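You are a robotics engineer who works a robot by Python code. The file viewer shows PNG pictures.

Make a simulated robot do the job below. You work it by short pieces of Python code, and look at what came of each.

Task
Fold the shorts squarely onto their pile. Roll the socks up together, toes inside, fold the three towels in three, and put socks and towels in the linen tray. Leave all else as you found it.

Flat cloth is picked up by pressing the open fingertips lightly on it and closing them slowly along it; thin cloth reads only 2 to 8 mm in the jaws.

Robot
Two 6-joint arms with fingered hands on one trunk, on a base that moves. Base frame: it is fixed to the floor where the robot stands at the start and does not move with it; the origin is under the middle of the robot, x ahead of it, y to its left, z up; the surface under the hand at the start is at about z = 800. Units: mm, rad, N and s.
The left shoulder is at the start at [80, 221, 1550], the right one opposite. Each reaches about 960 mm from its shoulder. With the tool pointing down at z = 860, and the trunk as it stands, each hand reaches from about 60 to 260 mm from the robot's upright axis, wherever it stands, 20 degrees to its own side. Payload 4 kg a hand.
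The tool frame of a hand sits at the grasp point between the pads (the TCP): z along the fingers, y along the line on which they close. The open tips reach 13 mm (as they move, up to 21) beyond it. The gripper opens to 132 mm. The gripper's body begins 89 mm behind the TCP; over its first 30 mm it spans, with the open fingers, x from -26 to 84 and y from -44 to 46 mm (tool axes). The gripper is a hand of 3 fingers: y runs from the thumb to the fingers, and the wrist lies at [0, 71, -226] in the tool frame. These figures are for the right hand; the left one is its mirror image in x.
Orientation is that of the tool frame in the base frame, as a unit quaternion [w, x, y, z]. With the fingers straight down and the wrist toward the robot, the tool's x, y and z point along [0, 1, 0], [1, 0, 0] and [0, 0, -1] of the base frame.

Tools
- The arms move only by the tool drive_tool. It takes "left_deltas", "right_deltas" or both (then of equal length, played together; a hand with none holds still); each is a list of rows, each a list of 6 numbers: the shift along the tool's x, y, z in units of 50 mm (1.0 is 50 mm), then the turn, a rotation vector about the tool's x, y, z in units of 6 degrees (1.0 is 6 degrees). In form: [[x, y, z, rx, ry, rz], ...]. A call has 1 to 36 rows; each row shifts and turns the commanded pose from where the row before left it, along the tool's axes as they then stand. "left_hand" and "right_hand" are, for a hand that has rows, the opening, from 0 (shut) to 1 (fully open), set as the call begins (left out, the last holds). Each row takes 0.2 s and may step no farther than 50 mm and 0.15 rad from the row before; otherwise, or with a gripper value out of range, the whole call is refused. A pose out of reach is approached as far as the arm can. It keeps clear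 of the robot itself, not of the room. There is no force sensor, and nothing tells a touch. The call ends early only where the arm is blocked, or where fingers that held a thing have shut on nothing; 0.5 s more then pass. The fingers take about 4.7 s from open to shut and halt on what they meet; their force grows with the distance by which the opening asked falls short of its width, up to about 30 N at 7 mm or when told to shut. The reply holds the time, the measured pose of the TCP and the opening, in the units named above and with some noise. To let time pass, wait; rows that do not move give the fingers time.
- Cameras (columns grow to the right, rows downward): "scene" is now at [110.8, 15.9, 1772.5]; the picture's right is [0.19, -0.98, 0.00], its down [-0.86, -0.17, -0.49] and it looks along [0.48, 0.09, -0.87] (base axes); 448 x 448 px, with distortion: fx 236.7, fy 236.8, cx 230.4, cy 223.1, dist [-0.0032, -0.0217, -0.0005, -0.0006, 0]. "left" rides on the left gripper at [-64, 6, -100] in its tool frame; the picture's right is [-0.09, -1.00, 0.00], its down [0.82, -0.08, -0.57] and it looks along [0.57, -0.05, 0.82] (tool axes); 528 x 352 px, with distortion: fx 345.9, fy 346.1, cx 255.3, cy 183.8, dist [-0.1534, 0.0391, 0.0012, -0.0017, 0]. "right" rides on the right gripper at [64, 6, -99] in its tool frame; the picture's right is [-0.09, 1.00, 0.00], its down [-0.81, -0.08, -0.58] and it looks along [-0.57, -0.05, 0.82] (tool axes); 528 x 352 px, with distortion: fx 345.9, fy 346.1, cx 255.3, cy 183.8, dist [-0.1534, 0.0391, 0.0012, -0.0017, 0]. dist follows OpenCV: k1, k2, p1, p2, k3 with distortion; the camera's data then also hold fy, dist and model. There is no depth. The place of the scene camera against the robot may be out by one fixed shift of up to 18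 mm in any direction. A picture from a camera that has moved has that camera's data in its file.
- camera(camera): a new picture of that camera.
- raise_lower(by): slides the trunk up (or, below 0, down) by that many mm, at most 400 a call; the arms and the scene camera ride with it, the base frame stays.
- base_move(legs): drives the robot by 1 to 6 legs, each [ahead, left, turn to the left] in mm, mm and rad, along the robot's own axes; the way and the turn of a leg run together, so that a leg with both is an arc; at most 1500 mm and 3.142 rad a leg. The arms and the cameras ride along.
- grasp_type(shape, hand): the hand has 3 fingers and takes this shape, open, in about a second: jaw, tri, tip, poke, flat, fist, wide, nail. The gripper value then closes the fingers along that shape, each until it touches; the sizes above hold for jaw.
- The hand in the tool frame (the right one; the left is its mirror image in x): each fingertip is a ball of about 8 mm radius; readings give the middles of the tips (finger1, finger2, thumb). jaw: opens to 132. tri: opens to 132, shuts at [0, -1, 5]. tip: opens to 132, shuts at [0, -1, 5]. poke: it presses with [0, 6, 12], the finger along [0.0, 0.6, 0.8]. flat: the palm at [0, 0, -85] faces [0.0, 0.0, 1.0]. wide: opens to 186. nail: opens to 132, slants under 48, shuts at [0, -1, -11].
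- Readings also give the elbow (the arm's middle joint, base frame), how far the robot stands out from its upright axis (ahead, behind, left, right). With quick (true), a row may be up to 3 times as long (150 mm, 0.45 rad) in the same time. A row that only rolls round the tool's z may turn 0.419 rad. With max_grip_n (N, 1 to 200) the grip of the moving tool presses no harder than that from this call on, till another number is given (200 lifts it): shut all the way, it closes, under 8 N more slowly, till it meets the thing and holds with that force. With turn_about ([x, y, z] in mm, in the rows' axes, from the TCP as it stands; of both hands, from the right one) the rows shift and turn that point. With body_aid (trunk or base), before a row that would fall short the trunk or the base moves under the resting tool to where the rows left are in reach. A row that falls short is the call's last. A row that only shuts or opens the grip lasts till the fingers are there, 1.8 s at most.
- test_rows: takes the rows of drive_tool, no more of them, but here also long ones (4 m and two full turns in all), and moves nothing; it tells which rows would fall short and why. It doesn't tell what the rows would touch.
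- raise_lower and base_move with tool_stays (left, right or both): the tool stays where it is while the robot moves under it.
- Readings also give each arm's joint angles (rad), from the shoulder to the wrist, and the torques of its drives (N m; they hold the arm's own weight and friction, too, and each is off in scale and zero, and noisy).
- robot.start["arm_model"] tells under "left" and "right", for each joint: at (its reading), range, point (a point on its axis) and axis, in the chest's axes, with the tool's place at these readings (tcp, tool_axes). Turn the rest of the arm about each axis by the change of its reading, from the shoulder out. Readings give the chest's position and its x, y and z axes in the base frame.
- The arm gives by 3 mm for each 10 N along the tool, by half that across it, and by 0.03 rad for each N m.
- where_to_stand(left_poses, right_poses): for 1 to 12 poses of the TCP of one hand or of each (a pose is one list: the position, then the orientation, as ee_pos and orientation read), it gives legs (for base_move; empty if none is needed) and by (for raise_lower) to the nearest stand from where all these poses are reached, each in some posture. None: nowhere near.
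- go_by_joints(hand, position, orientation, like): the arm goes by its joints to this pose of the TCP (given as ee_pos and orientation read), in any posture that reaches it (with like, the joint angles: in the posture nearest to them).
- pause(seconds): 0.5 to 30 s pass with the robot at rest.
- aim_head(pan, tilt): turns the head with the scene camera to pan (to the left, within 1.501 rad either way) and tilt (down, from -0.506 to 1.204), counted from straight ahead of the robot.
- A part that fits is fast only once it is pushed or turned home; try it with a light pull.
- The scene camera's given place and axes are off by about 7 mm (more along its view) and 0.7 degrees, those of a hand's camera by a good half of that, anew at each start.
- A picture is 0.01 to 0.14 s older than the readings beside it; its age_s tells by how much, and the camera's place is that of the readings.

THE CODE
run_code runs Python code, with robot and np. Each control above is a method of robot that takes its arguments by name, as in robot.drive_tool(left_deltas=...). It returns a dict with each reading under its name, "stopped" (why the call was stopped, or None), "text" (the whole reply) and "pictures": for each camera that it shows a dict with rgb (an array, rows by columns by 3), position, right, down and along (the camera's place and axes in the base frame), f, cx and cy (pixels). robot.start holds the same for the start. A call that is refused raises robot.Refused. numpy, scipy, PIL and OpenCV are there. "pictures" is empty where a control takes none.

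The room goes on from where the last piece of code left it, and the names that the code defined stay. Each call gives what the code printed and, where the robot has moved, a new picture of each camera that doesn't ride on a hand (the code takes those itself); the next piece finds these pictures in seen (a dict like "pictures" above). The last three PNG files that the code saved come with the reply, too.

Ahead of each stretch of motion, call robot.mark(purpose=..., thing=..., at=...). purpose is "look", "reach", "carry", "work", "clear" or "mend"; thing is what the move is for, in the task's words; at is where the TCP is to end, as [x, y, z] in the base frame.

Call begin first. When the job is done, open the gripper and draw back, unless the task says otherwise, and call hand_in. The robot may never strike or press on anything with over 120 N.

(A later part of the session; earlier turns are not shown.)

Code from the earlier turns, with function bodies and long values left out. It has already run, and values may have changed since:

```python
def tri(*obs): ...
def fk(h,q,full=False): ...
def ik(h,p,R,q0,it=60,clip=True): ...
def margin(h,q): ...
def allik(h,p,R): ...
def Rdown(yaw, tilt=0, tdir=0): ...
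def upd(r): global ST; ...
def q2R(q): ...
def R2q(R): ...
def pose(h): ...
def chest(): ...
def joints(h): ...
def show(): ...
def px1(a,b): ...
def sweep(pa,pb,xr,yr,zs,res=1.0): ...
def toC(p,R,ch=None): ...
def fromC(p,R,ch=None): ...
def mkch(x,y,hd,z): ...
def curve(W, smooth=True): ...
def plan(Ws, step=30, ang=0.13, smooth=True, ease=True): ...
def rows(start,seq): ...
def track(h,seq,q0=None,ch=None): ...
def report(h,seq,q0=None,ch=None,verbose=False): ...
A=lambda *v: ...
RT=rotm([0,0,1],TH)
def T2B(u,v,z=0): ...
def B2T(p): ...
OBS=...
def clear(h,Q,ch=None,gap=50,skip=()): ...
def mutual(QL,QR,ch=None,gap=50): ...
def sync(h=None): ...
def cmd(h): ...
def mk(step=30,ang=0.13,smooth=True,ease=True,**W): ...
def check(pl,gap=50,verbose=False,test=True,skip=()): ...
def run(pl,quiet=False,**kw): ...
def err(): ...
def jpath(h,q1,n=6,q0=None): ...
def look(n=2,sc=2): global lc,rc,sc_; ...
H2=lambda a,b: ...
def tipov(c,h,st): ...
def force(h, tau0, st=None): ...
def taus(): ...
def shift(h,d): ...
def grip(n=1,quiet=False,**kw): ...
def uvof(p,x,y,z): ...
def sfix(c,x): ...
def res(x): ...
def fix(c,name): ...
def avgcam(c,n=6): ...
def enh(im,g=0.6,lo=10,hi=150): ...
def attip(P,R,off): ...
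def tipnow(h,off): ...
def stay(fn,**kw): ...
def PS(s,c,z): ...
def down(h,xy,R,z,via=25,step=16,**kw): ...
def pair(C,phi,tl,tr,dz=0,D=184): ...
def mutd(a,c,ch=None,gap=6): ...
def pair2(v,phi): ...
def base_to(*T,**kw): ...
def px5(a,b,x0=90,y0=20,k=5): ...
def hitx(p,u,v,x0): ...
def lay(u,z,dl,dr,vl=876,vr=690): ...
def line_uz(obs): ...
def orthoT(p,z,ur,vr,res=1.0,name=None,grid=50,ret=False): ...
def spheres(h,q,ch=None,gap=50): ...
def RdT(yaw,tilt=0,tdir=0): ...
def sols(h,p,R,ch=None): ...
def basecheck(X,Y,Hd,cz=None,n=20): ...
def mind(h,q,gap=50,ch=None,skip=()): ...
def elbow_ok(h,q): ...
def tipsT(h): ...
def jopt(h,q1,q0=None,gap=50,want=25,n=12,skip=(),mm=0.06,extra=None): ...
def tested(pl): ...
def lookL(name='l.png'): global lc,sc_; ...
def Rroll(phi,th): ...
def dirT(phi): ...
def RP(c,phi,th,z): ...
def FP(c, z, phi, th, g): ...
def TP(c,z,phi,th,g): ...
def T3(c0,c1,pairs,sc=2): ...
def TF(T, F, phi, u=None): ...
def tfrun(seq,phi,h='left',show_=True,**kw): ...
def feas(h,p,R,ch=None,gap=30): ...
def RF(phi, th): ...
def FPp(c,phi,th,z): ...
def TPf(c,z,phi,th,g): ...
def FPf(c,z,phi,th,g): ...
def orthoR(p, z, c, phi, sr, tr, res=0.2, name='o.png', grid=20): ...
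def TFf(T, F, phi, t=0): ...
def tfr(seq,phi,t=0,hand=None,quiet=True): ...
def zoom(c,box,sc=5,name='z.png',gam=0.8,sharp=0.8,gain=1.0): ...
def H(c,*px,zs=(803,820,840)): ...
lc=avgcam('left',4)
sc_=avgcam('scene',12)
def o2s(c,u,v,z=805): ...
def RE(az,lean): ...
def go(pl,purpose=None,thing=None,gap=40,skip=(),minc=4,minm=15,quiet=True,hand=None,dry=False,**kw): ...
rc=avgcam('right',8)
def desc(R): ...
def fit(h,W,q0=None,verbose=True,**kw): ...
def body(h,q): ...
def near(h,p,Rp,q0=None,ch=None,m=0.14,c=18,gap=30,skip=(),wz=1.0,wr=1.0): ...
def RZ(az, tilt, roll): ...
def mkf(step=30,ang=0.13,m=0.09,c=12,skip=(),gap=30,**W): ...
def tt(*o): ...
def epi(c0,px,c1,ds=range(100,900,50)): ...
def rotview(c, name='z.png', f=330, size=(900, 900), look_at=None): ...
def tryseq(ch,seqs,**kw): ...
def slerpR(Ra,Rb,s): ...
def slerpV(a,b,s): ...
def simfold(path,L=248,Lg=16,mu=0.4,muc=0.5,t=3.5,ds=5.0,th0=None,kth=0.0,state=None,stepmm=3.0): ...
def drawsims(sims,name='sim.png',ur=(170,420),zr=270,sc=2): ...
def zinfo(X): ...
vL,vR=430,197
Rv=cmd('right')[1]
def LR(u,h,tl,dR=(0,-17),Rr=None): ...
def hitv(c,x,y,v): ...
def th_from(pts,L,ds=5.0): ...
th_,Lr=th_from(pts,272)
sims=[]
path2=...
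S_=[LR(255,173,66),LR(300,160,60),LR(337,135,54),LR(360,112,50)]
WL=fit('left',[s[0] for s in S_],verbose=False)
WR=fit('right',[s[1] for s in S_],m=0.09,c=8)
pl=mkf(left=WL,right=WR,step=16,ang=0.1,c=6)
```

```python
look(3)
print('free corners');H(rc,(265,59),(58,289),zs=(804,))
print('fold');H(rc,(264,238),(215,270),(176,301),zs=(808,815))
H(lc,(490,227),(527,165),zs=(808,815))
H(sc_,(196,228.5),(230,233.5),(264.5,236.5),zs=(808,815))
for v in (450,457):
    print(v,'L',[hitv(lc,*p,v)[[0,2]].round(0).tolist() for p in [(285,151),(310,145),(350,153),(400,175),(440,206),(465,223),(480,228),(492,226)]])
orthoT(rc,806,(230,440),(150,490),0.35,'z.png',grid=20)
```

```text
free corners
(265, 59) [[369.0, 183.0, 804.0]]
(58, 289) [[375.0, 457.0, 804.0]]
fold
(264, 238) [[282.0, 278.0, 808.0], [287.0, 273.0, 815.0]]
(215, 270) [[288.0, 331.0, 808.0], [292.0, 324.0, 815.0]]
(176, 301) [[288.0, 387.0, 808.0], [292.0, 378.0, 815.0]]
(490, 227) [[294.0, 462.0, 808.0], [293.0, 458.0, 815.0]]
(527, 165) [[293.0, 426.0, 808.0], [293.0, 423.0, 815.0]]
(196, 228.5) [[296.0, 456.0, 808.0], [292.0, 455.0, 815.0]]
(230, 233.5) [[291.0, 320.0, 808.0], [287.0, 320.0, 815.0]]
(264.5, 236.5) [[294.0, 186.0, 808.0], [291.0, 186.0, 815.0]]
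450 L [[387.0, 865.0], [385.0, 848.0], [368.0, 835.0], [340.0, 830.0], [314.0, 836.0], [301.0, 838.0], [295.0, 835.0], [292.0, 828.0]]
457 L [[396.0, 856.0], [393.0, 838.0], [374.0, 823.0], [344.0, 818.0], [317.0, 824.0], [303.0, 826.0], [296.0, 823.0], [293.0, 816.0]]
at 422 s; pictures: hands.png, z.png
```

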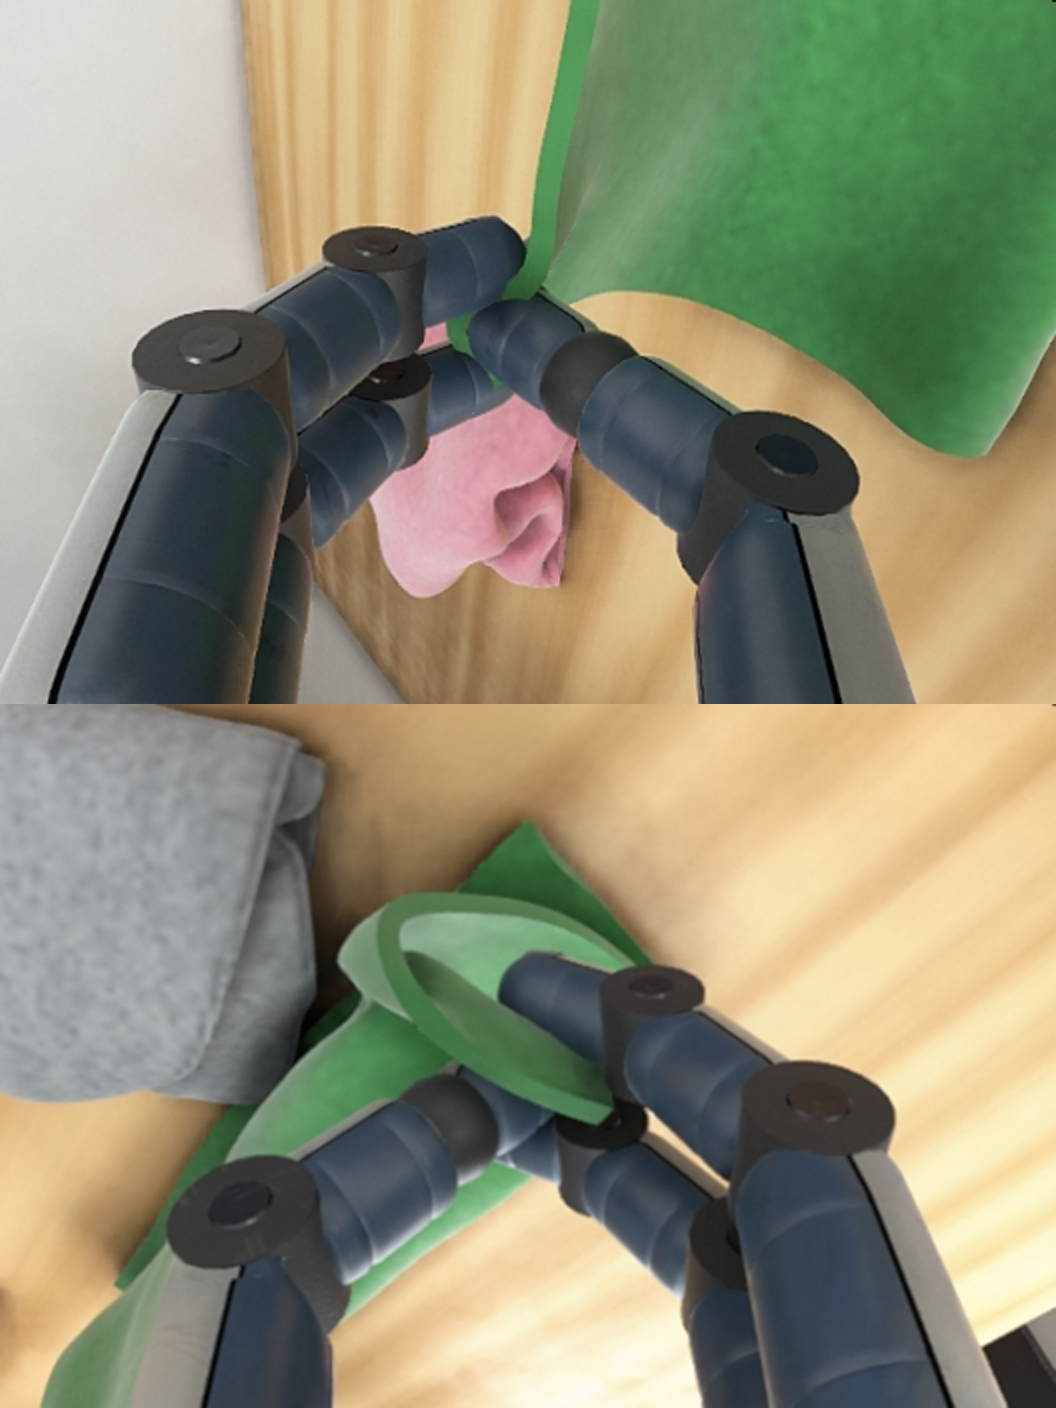

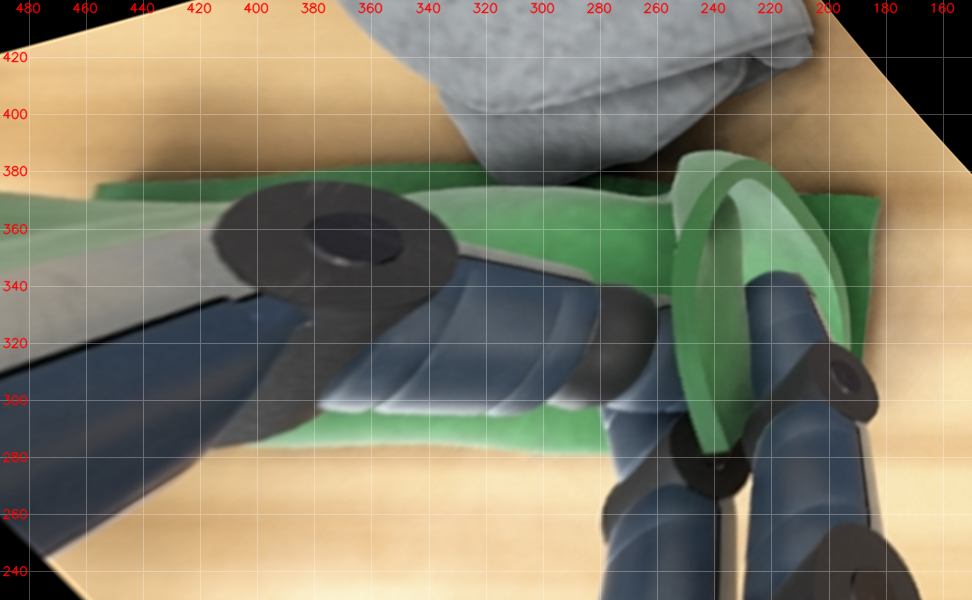

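```python
WL=[(T2B(362,vL+1,801+92),RZ(0,48,0)),(T2B(345,vL+3,801+74),RZ(0,48,0)),(T2B(318,vL+6,801+56),RZ(0,52,0)),(T2B(294,vL+9,801+39),RZ(0,56,0))]
WR=[(T2B(364,198,801+77),Rv),(T2B(352,199,801+62),RZ(45,10,180)),(T2B(330,200,801+48),RZ(45,25,180)),(T2B(308,202,801+36),RZ(45,38,180))]
WL=fit('left',WL,c=5); WR=fit('right',WR,m=0.09,c=3)
pl=mkf(left=WL,right=WR,step=12,ang=0.08,c=0)
for h in pl:
    Q,E=track(h,pl[h]); print(h,[round(mind(h,q,6)) for q in Q])
go(pl,'work','towels',gap=6,minc=0)
look(2); zoom(sc_,(170,170,320,290),7,'z2.png')
```

```text
left [362. 431. 893.] dev 0 e 0.0 z az 0 tilt 48 | y az 0 el 48 [-0.09  0.02  1.82 -0.02 -1.71  0.15]
  left [345. 433. 875.] dev 0 e 0.0 z az 0 tilt 48 | y az 360 el 48 [-0.09 -0.03  1.83 -0.02 -1.66  0.15]
  left [318. 436. 857.] dev 0 e 0.0 z az 0 tilt 52 | y az 360 el 52 [-0.1  -0.14  1.86 -0.03 -1.51  0.16]
  left [294. 439. 840.] dev 0 e 0.0 z az 360 tilt 56 | y az 360 el 56 [-0.11 -0.24  1.87 -0.05 -1.36  0.17]
  right [364. 198. 878.] dev 3 e 0.0 z az 54 tilt 3 | y az 228 el -3 [-0.24  0.29  1.49  0.47 -1.19  2.44]
  right [352. 199. 863.] dev 0 e 0.0 z az 45 tilt 10 | y az 225 el -10 [-0.23  0.18  1.56  0.54 -1.04  2.42]
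  right [330. 200. 849.] dev 0 e 0.0 z az 45 tilt 25 | y az 225 el -25 [-0.16  0.01  1.62  0.89 -0.83  2.12]
  right [308. 202. 837.] dev 0 e 0.0 z az 45 tilt 38 | y az 225 el -38 [-0.11 -0.1   1.59  1.35 -0.74  1.68]
left [85, 74, 64, 56, 50, 44, 39, 33, 27, 21, 18]
right [18, 10, 9, 15, 20, 27, 33, 28, 23, 19, 16]
left n11 err 0.000 margin 0.29 clear 39@10; right n11 err 0.000 margin 0.51 clear 9@2
  mutual (120, 'hand7', 'hand6', 0)
at 425 s; pictures: scene, hands.png, z2.png
```

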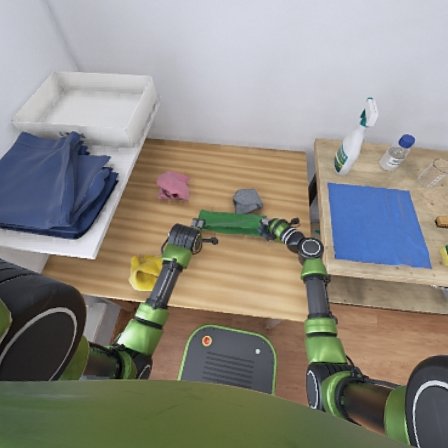

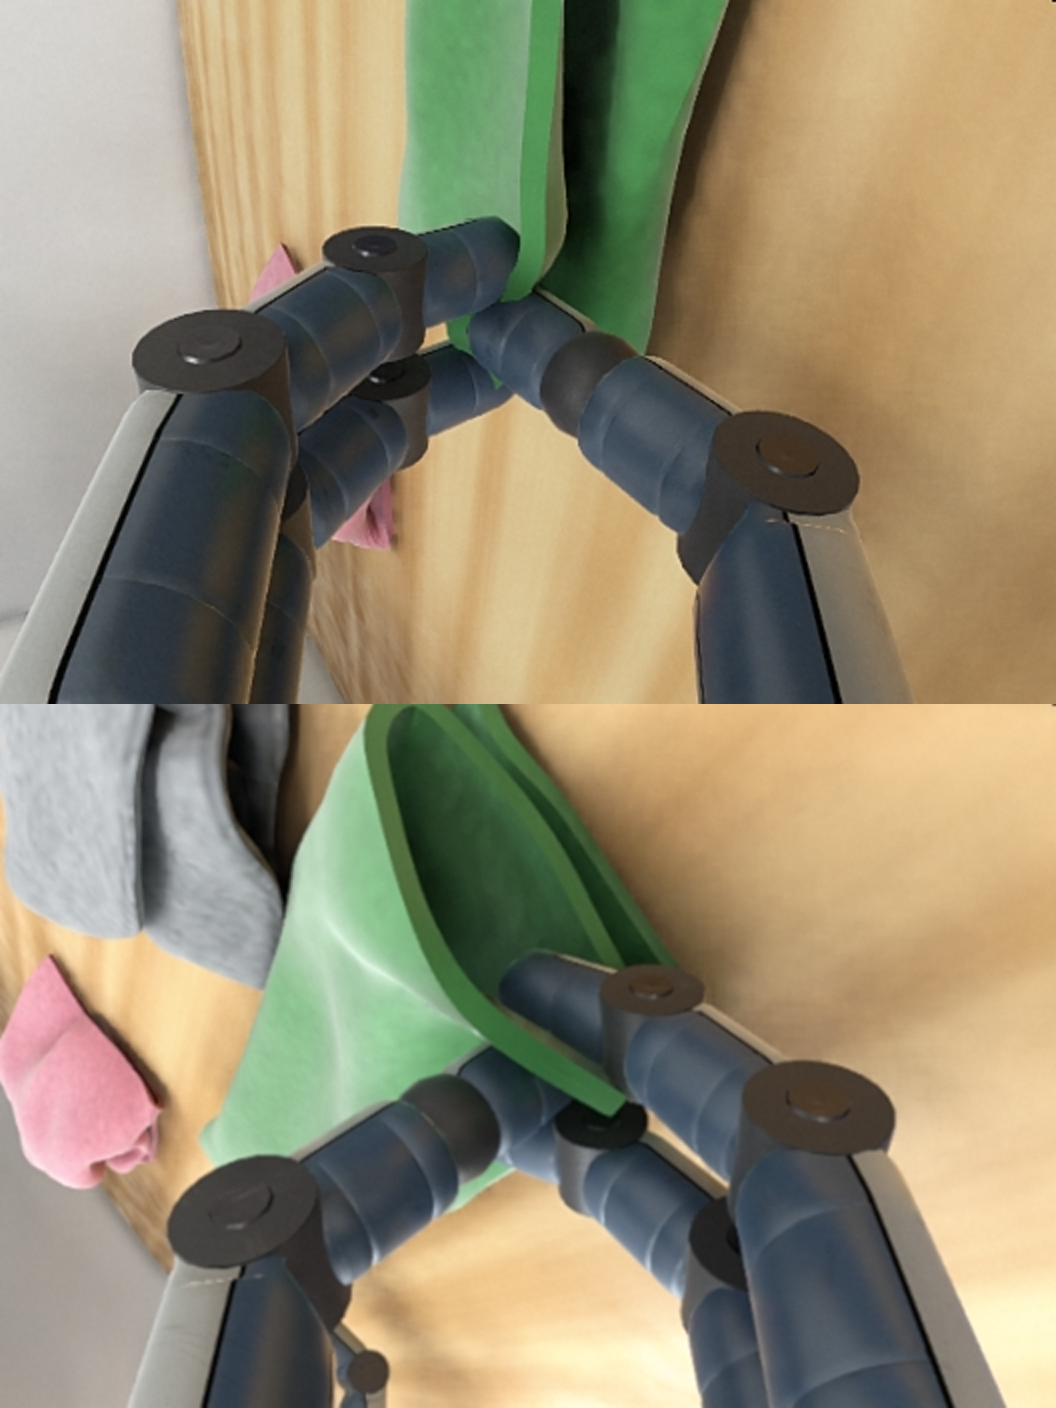

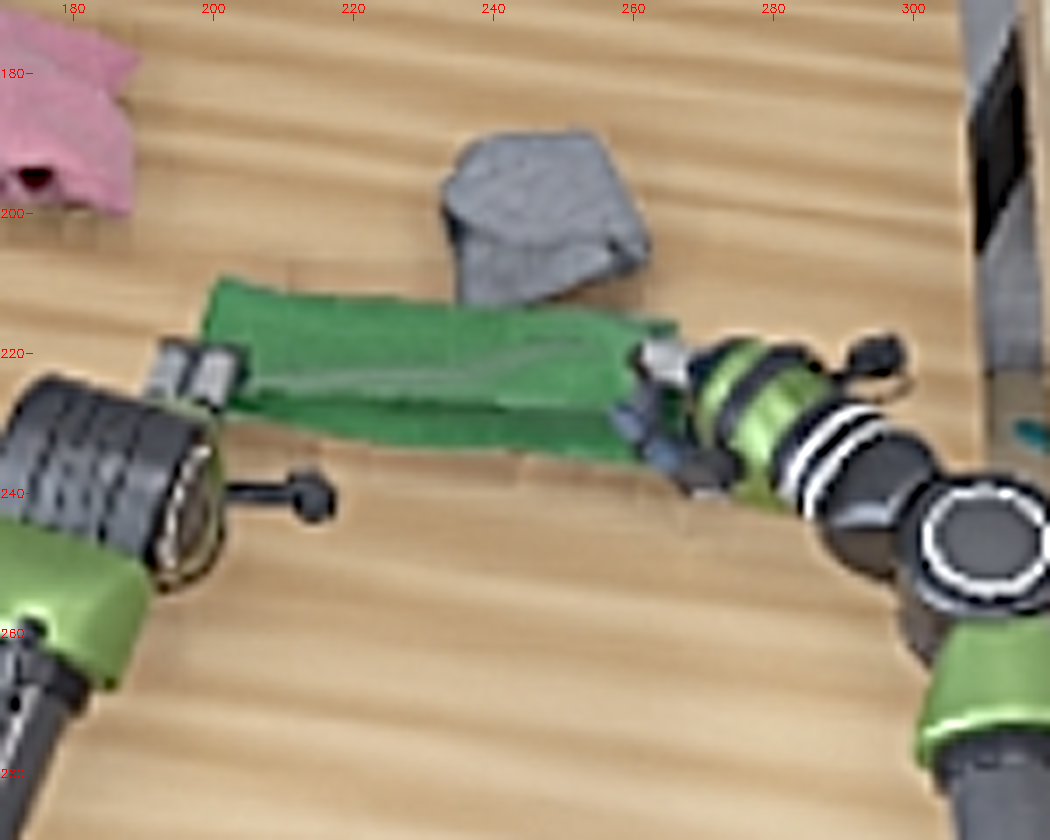

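```python
look(3)
print('fold2 scene');H(sc_,(201,209.2),(215,211.8),(240,213.7),(262,215.3),zs=(815,825,835))
print('fold1 scene');H(sc_,(205,230),(230,233.5),(256,235.5),zs=(810,))
print('top edge scene');H(sc_,(207,226),(230,227),(255,228.5),zs=(830,840))
for v in (185,195):
    print(v,'R',[hitv(rc,*p,v)[[0,2]].round(0).tolist() for p in [(308,200),(240,155),(212,110),(195,60),(188,20),(205,0),(235,20),(275,70),(305,120),(262,30),(335,125)]])
tt((lc,274,1),(sc_,210,226.3))
H(lc,(204,1),(200,110),zs=(825,835,845)); H(lc,(365,1),(326,160),zs=(808,815))
H(rc,(180,15),(147,80),(130,150),(101,216),zs=(815,825,835))
zoom(rc,(80,0,380,260),4,'z.png')
```

```text
fold2 scene
(201, 209.2) [[382.0, 452.0, 815.0], [376.0, 449.0, 825.0], [370.0, 447.0, 835.0]]
(215, 211.8) [[377.0, 393.0, 815.0], [371.0, 391.0, 825.0], [365.0, 390.0, 835.0]]
(240, 213.7) [[381.0, 291.0, 815.0], [375.0, 290.0, 825.0], [369.0, 290.0, 835.0]]
(262, 215.3) [[384.0, 201.0, 815.0], [378.0, 202.0, 825.0], [372.0, 203.0, 835.0]]
fold1 scene
(205, 230) [[292.0, 420.0, 810.0]]
(230, 233.5) [[289.0, 320.0, 810.0]]
(256, 235.5) [[293.0, 219.0, 810.0]]
top edge scene
(207, 226) [[300.0, 411.0, 830.0], [295.0, 410.0, 840.0]]
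(230, 227) [[307.0, 323.0, 830.0], [302.0, 322.0, 840.0]]
(255, 228.5) [[312.0, 226.0, 830.0], [307.0, 227.0, 840.0]]
185 R [[296.0, 841.0], [319.0, 851.0], [334.0, 849.0], [350.0, 842.0], [364.0, 833.0], [371.0, 820.0], [359.0, 814.0], [336.0, 815.0], [316.0, 819.0], [352.0, 806.0], [308.0, 808.0]]
195 R [[294.0, 832.0], [320.0, 843.0], [337.0, 840.0], [355.0, 832.0], [372.0, 822.0], [378.0, 807.0], [366.0, 801.0], [340.0, 802.0], [317.0, 807.0], [358.0, 791.0], [308.0, 794.0]]
[296. 392. 837.] [6.9, 6.9] dist to R tcp 189
(204, 1) [[361.0, 394.0, 825.0], [342.0, 391.0, 835.0], [322.0, 388.0, 845.0]]
(200, 110) [[364.0, 447.0, 825.0], [344.0, 437.0, 835.0], [324.0, 428.0, 845.0]]
(365, 1) [[287.0, 382.0, 808.0], [282.0, 382.0, 815.0]]
(326, 160) [[289.0, 441.0, 808.0], [283.0, 435.0, 815.0]]
(180, 15) [[381.0, 203.0, 815.0], [374.0, 194.0, 825.0], [366.0, 184.0, 835.0]]
(147, 80) [[383.0, 250.0, 815.0], [376.0, 235.0, 825.0], [368.0, 221.0, 835.0]]
(130, 150) [[376.0, 314.0, 815.0], [369.0, 293.0, 825.0], [362.0, 272.0, 835.0]]
(101, 216) [[377.0, 459.0, 815.0], [370.0, 423.0, 825.0], [364.0, 387.0, 835.0]]
at 425 s; pictures: hands.png, z.png
```

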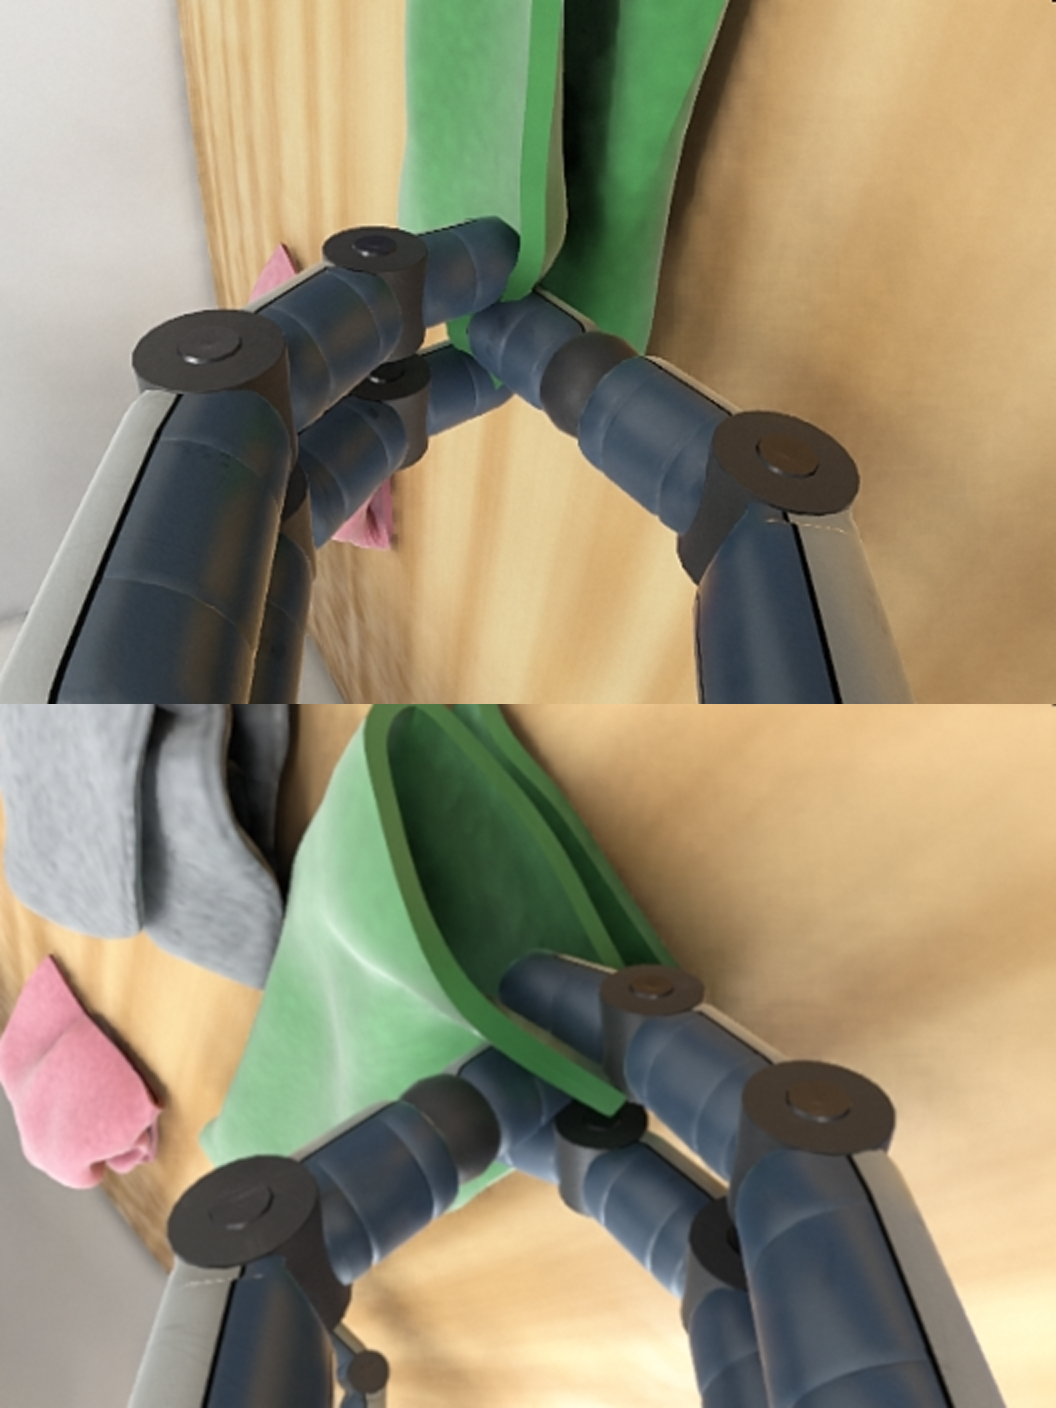

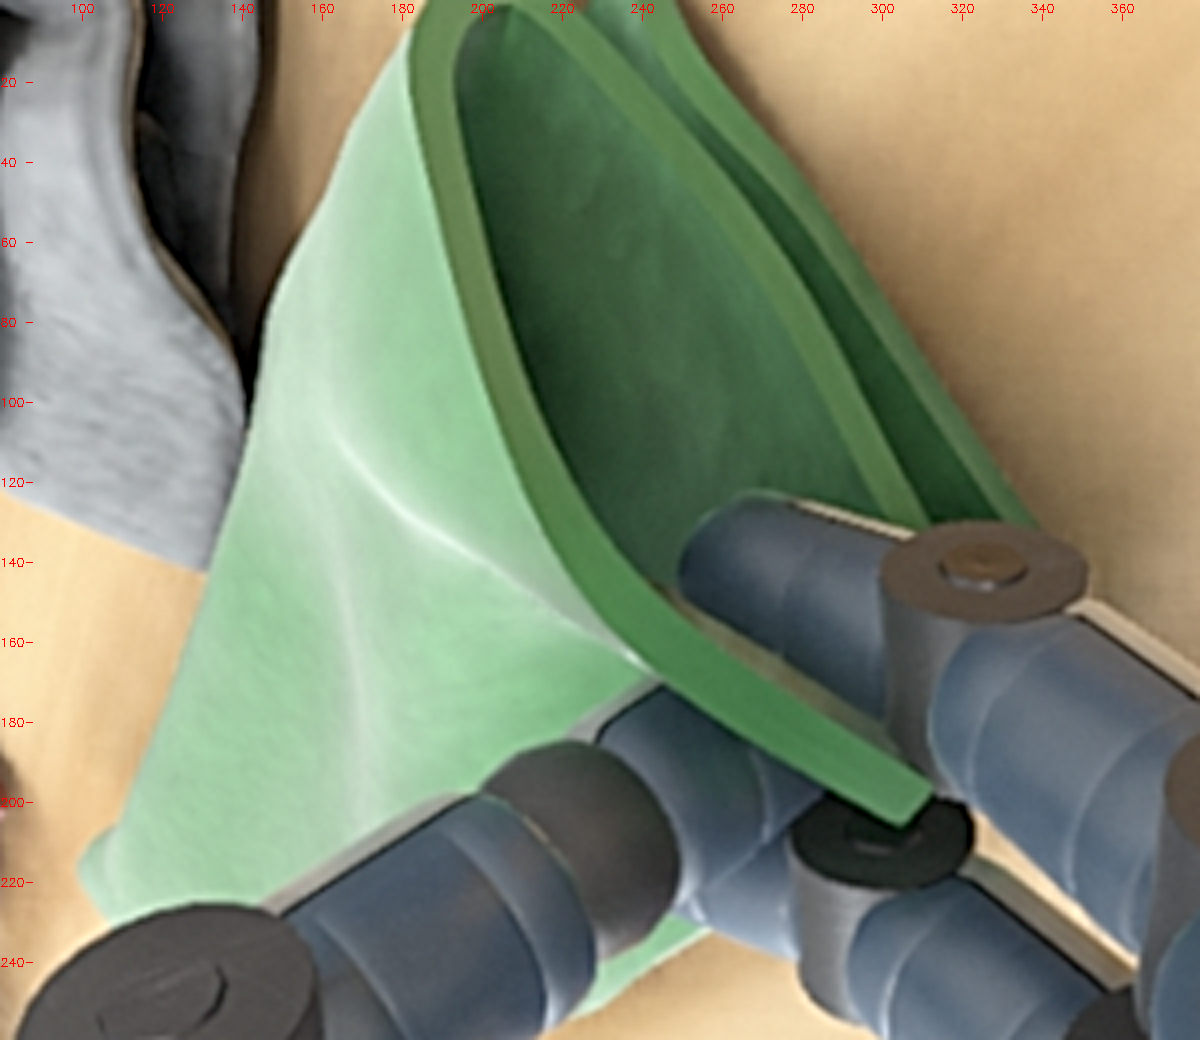

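```python
pL,RL=cmd('left'); pR,RR=cmd('right')
dT=lambda *v: RT@A(*v)
a=pL+dT(-3,0,0); b=pR+dT(-4,0,0)
pl={'left':[(a,RL),(a+RL[:,1]*2,RL),(a+RL[:,1]*5,RL),(a+RL[:,1]*7,RL),(a+RL[:,1]*7+dT(-6,0,0),RL),(a+RL[:,1]*7+dT(-18,2,0),RL),(a+RL[:,1]*7+dT(-36,4,6),RL),(a+RL[:,1]*7+dT(-50,6,25),RL),(a+RL[:,1]*7+dT(-55,8,45),RL)],
    'right':[(b,RR),(b-RR[:,1]*2,RR),(b-RR[:,1]*5,RR),(b-RR[:,1]*7,RR),(b-RR[:,1]*7+dT(-4,-5,0),RR),(b-RR[:,1]*7+dT(-13,-15,0),RR),(b-RR[:,1]*7+dT(-28,-28,5),RR),(b-RR[:,1]*7+dT(-42,-38,24),RR),(b-RR[:,1]*7+dT(-48,-42,45),RR)]}
go(pl,'clear','towels',gap=18,left_hand=0.16,right_hand=0.16)
look(2); zoom(sc_,(170,170,320,290),7,'z2.png')
```

```text
left n9 err 0.000 margin 0.43 clear 37@5; right n9 err 0.000 margin 0.71 clear 13@6
  mutual (157, 'hand7', 'hand6', 3)
at 427 s; pictures: scene, hands.png, z2.png
```

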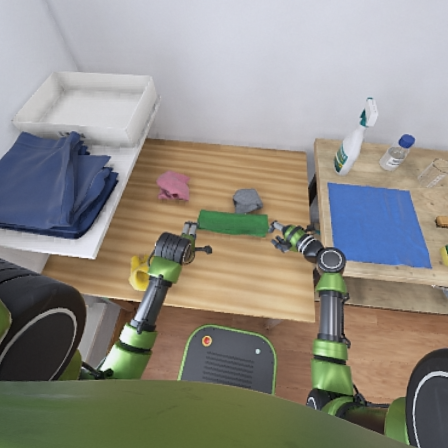

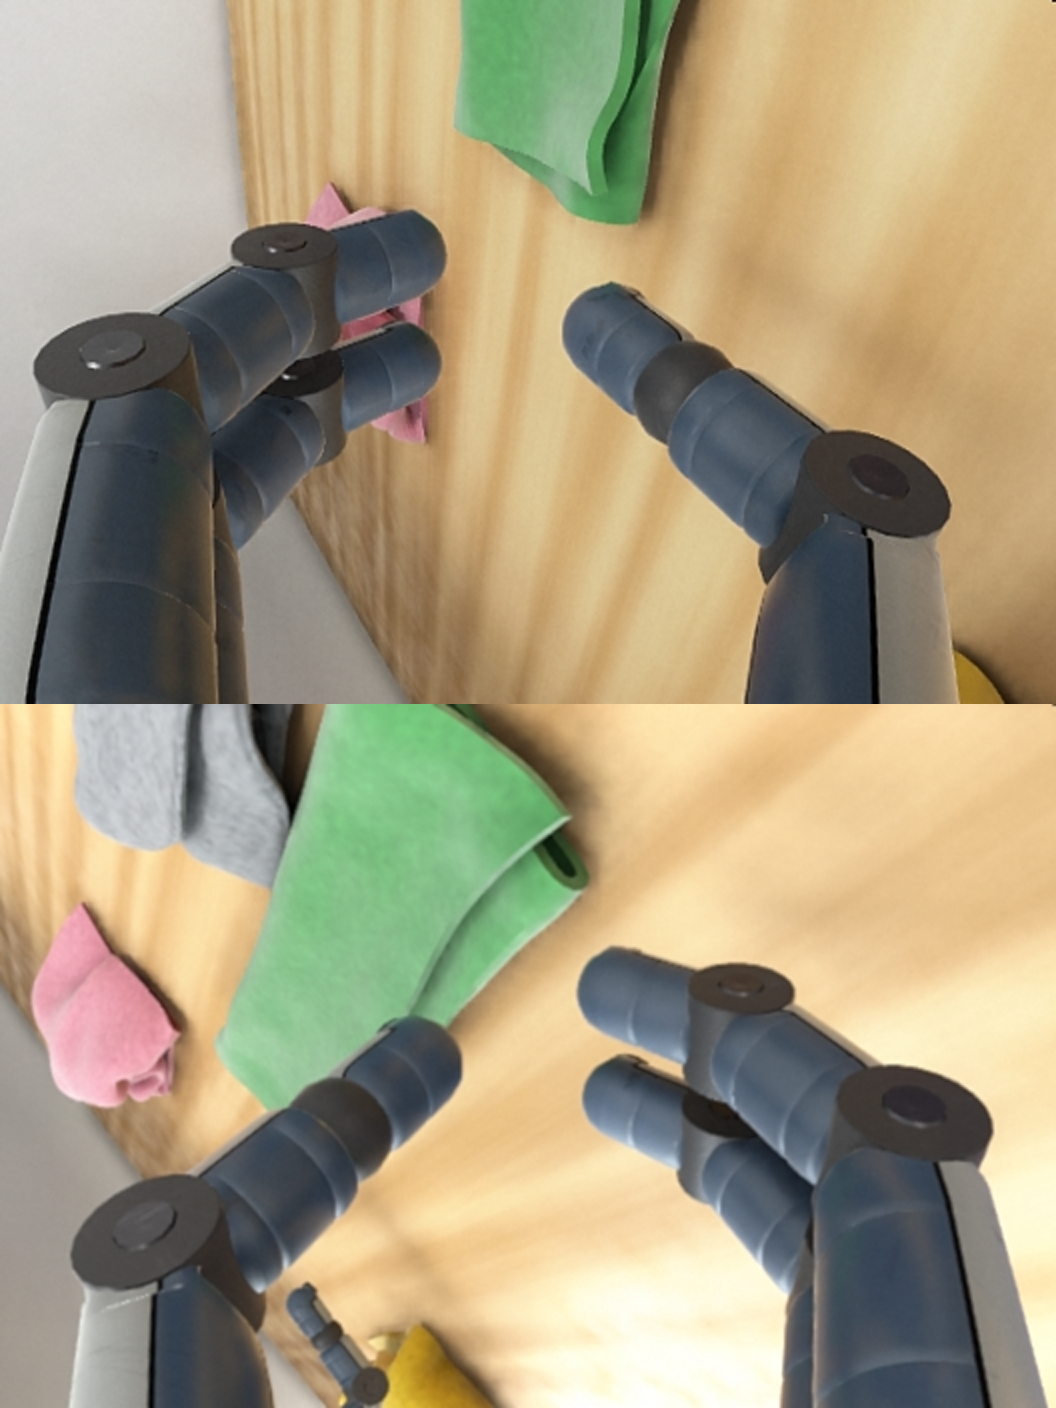

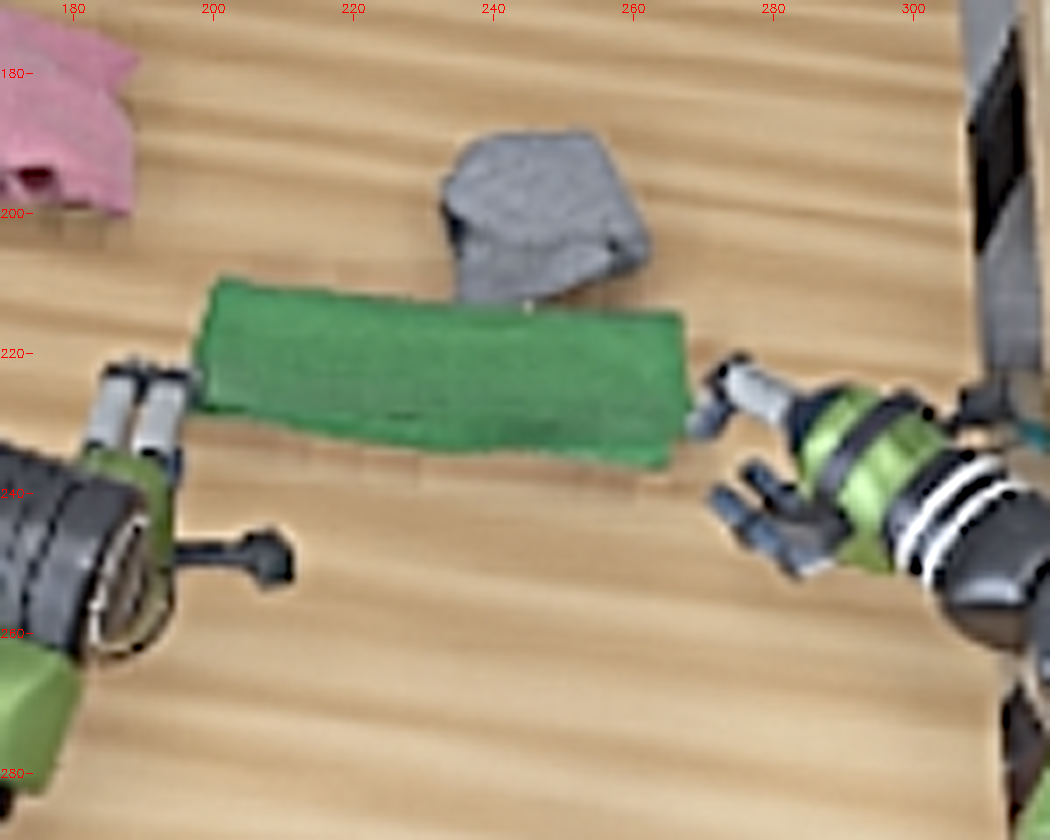

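```python
look(4)
orthoT(rc,818,(250,420),(140,490),0.35,'z.png',grid=20)
orthoT(lc,818,(250,420),(140,490),0.35,'z2.png',grid=20)
zoom(sc_,(145,160,205,210),16,'z3.png')
```

```text
at 427 s; pictures: z.png, z2.png, z3.png
```

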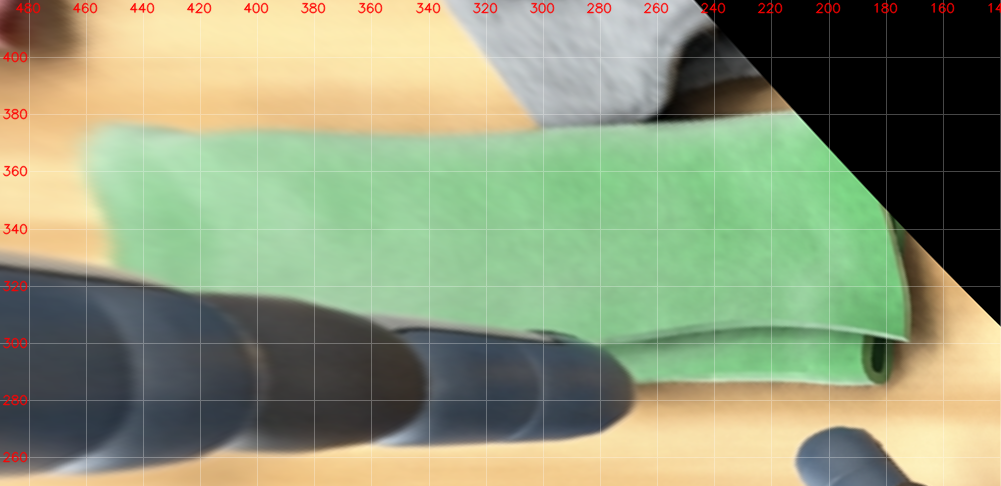

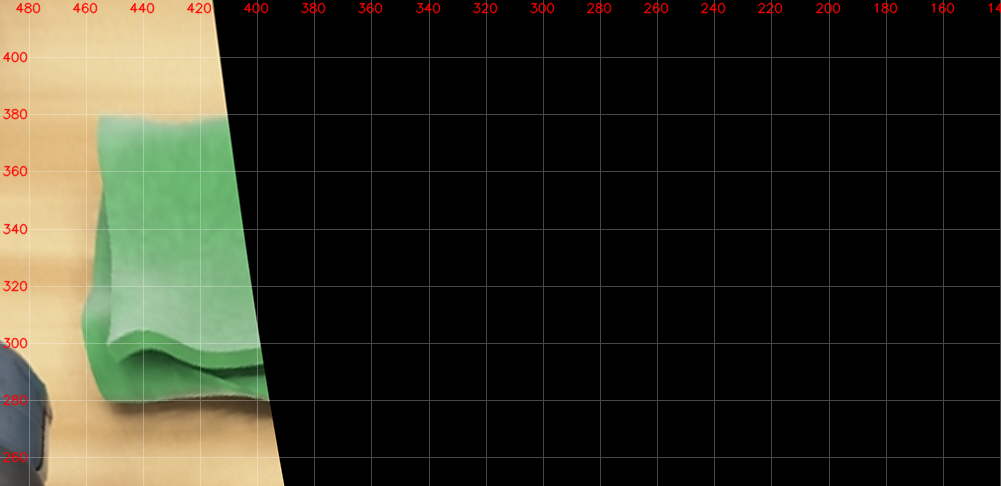

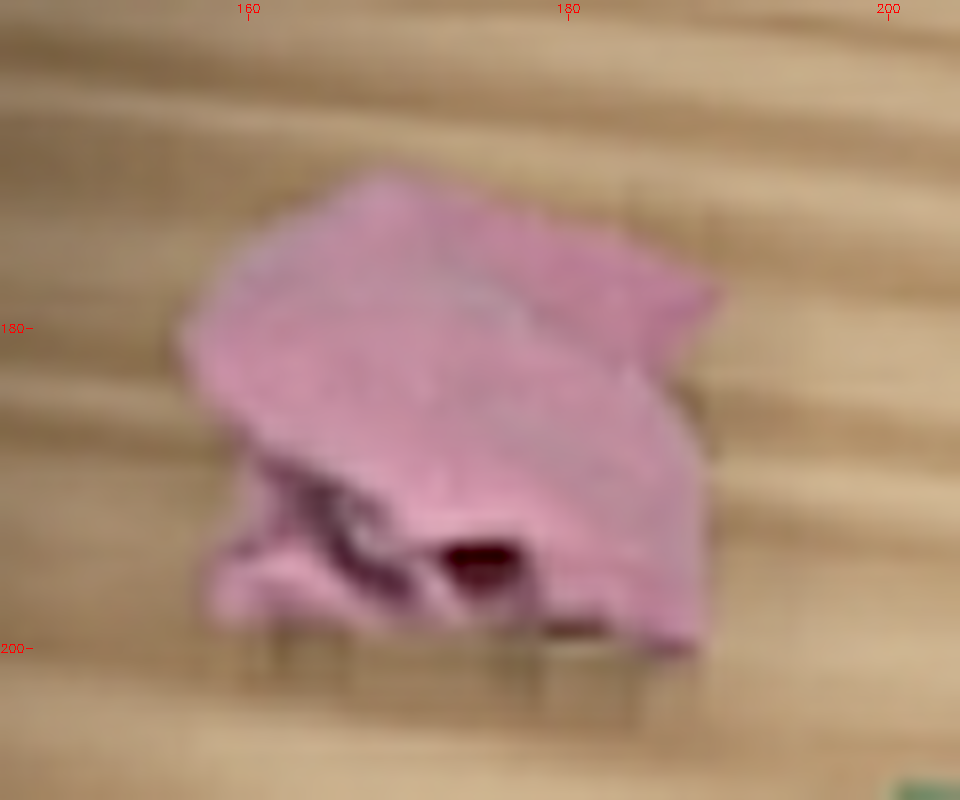

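```python
OBS['green']=((283,175,800),(380,460,826))
WL=[(T2B(300,465,905),RZ(5,50,0)),(T2B(372,485,890),RZ(12,42,0))]
WL=fit('left',WL)
pl=mkf(left=WL,step=30)
go(pl,'reach','towels',gap=25,left_hand=0.2)
look(3); zoom(lc,(60,0,420,260),3,'z.png')
```

```text
left [300. 465. 905.] dev 0 e 0.0 z az 5 tilt 50 | y az 5 el 50 [-0.05 -0.16  2.03 -0.03 -1.7   0.19]
  left [372. 485. 890.] dev 0 e 0.0 z az 12 tilt 42 | y az 12 el 42 [ 0.    0.11  1.74 -0.01 -1.82  0.26]
left n6 err 0.000 margin 0.19 clear 36@5
  mutual (195, 'hand7', 'hand5', 1)
at 429 s; pictures: scene, hands.png, z.png
```

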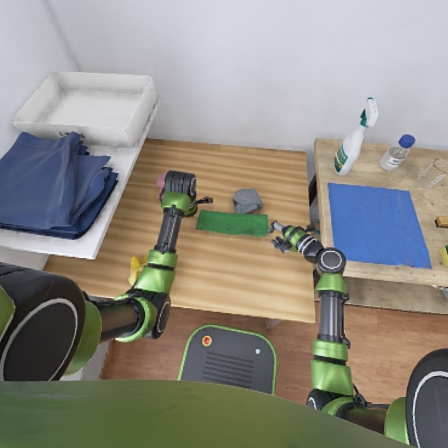

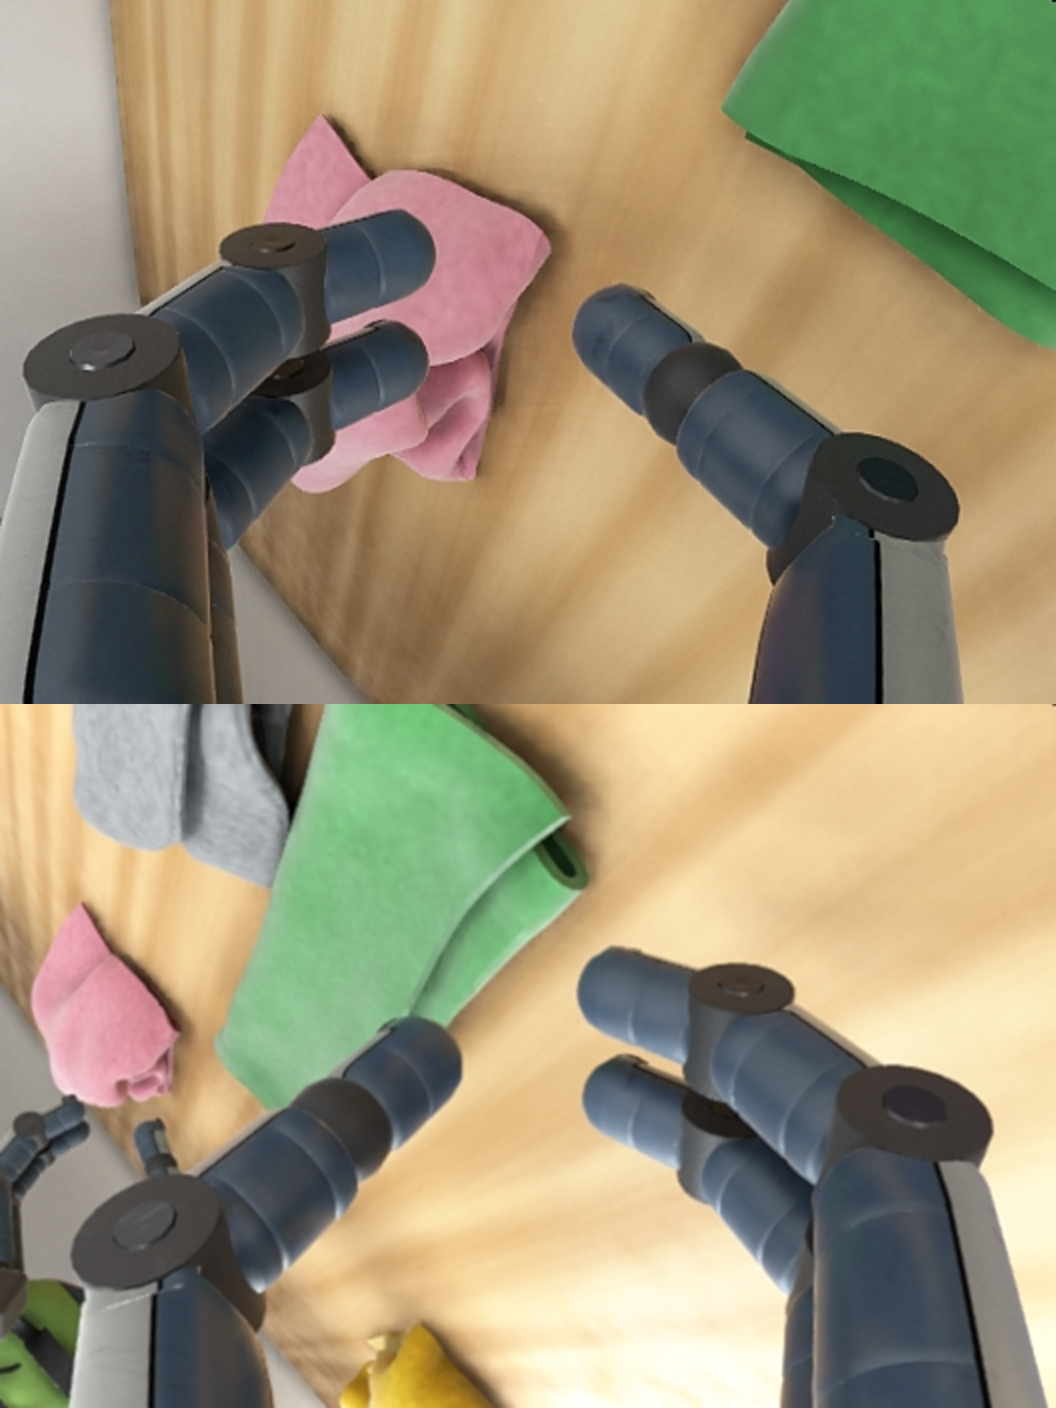

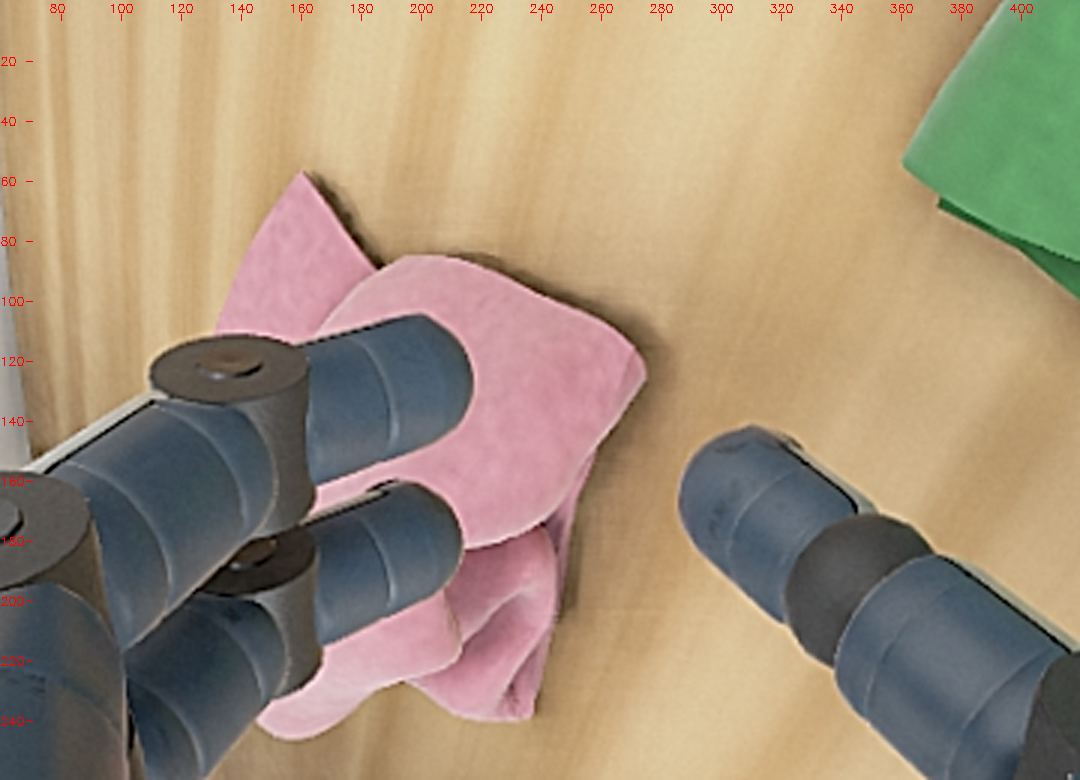

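```python
look(6); zoom(lc,(115,40,215,130),10,'z.png'); zoom(rc,(5,90,105,210),8,'z2.png')
tt((lc,161,57),(rc,41,99)); tt((lc,275,123),(rc,90,163))
orthoT(lc,810,(400,640),(470,720),0.28,'z3.png',grid=20)
```

```text
[540. 536. 803.] [1.3, 1.3] dist to R tcp 473
[417. 522. 805.] [0.7, 0.7] dist to R tcp 399
at 429 s; pictures: z.png, z2.png, z3.png
```

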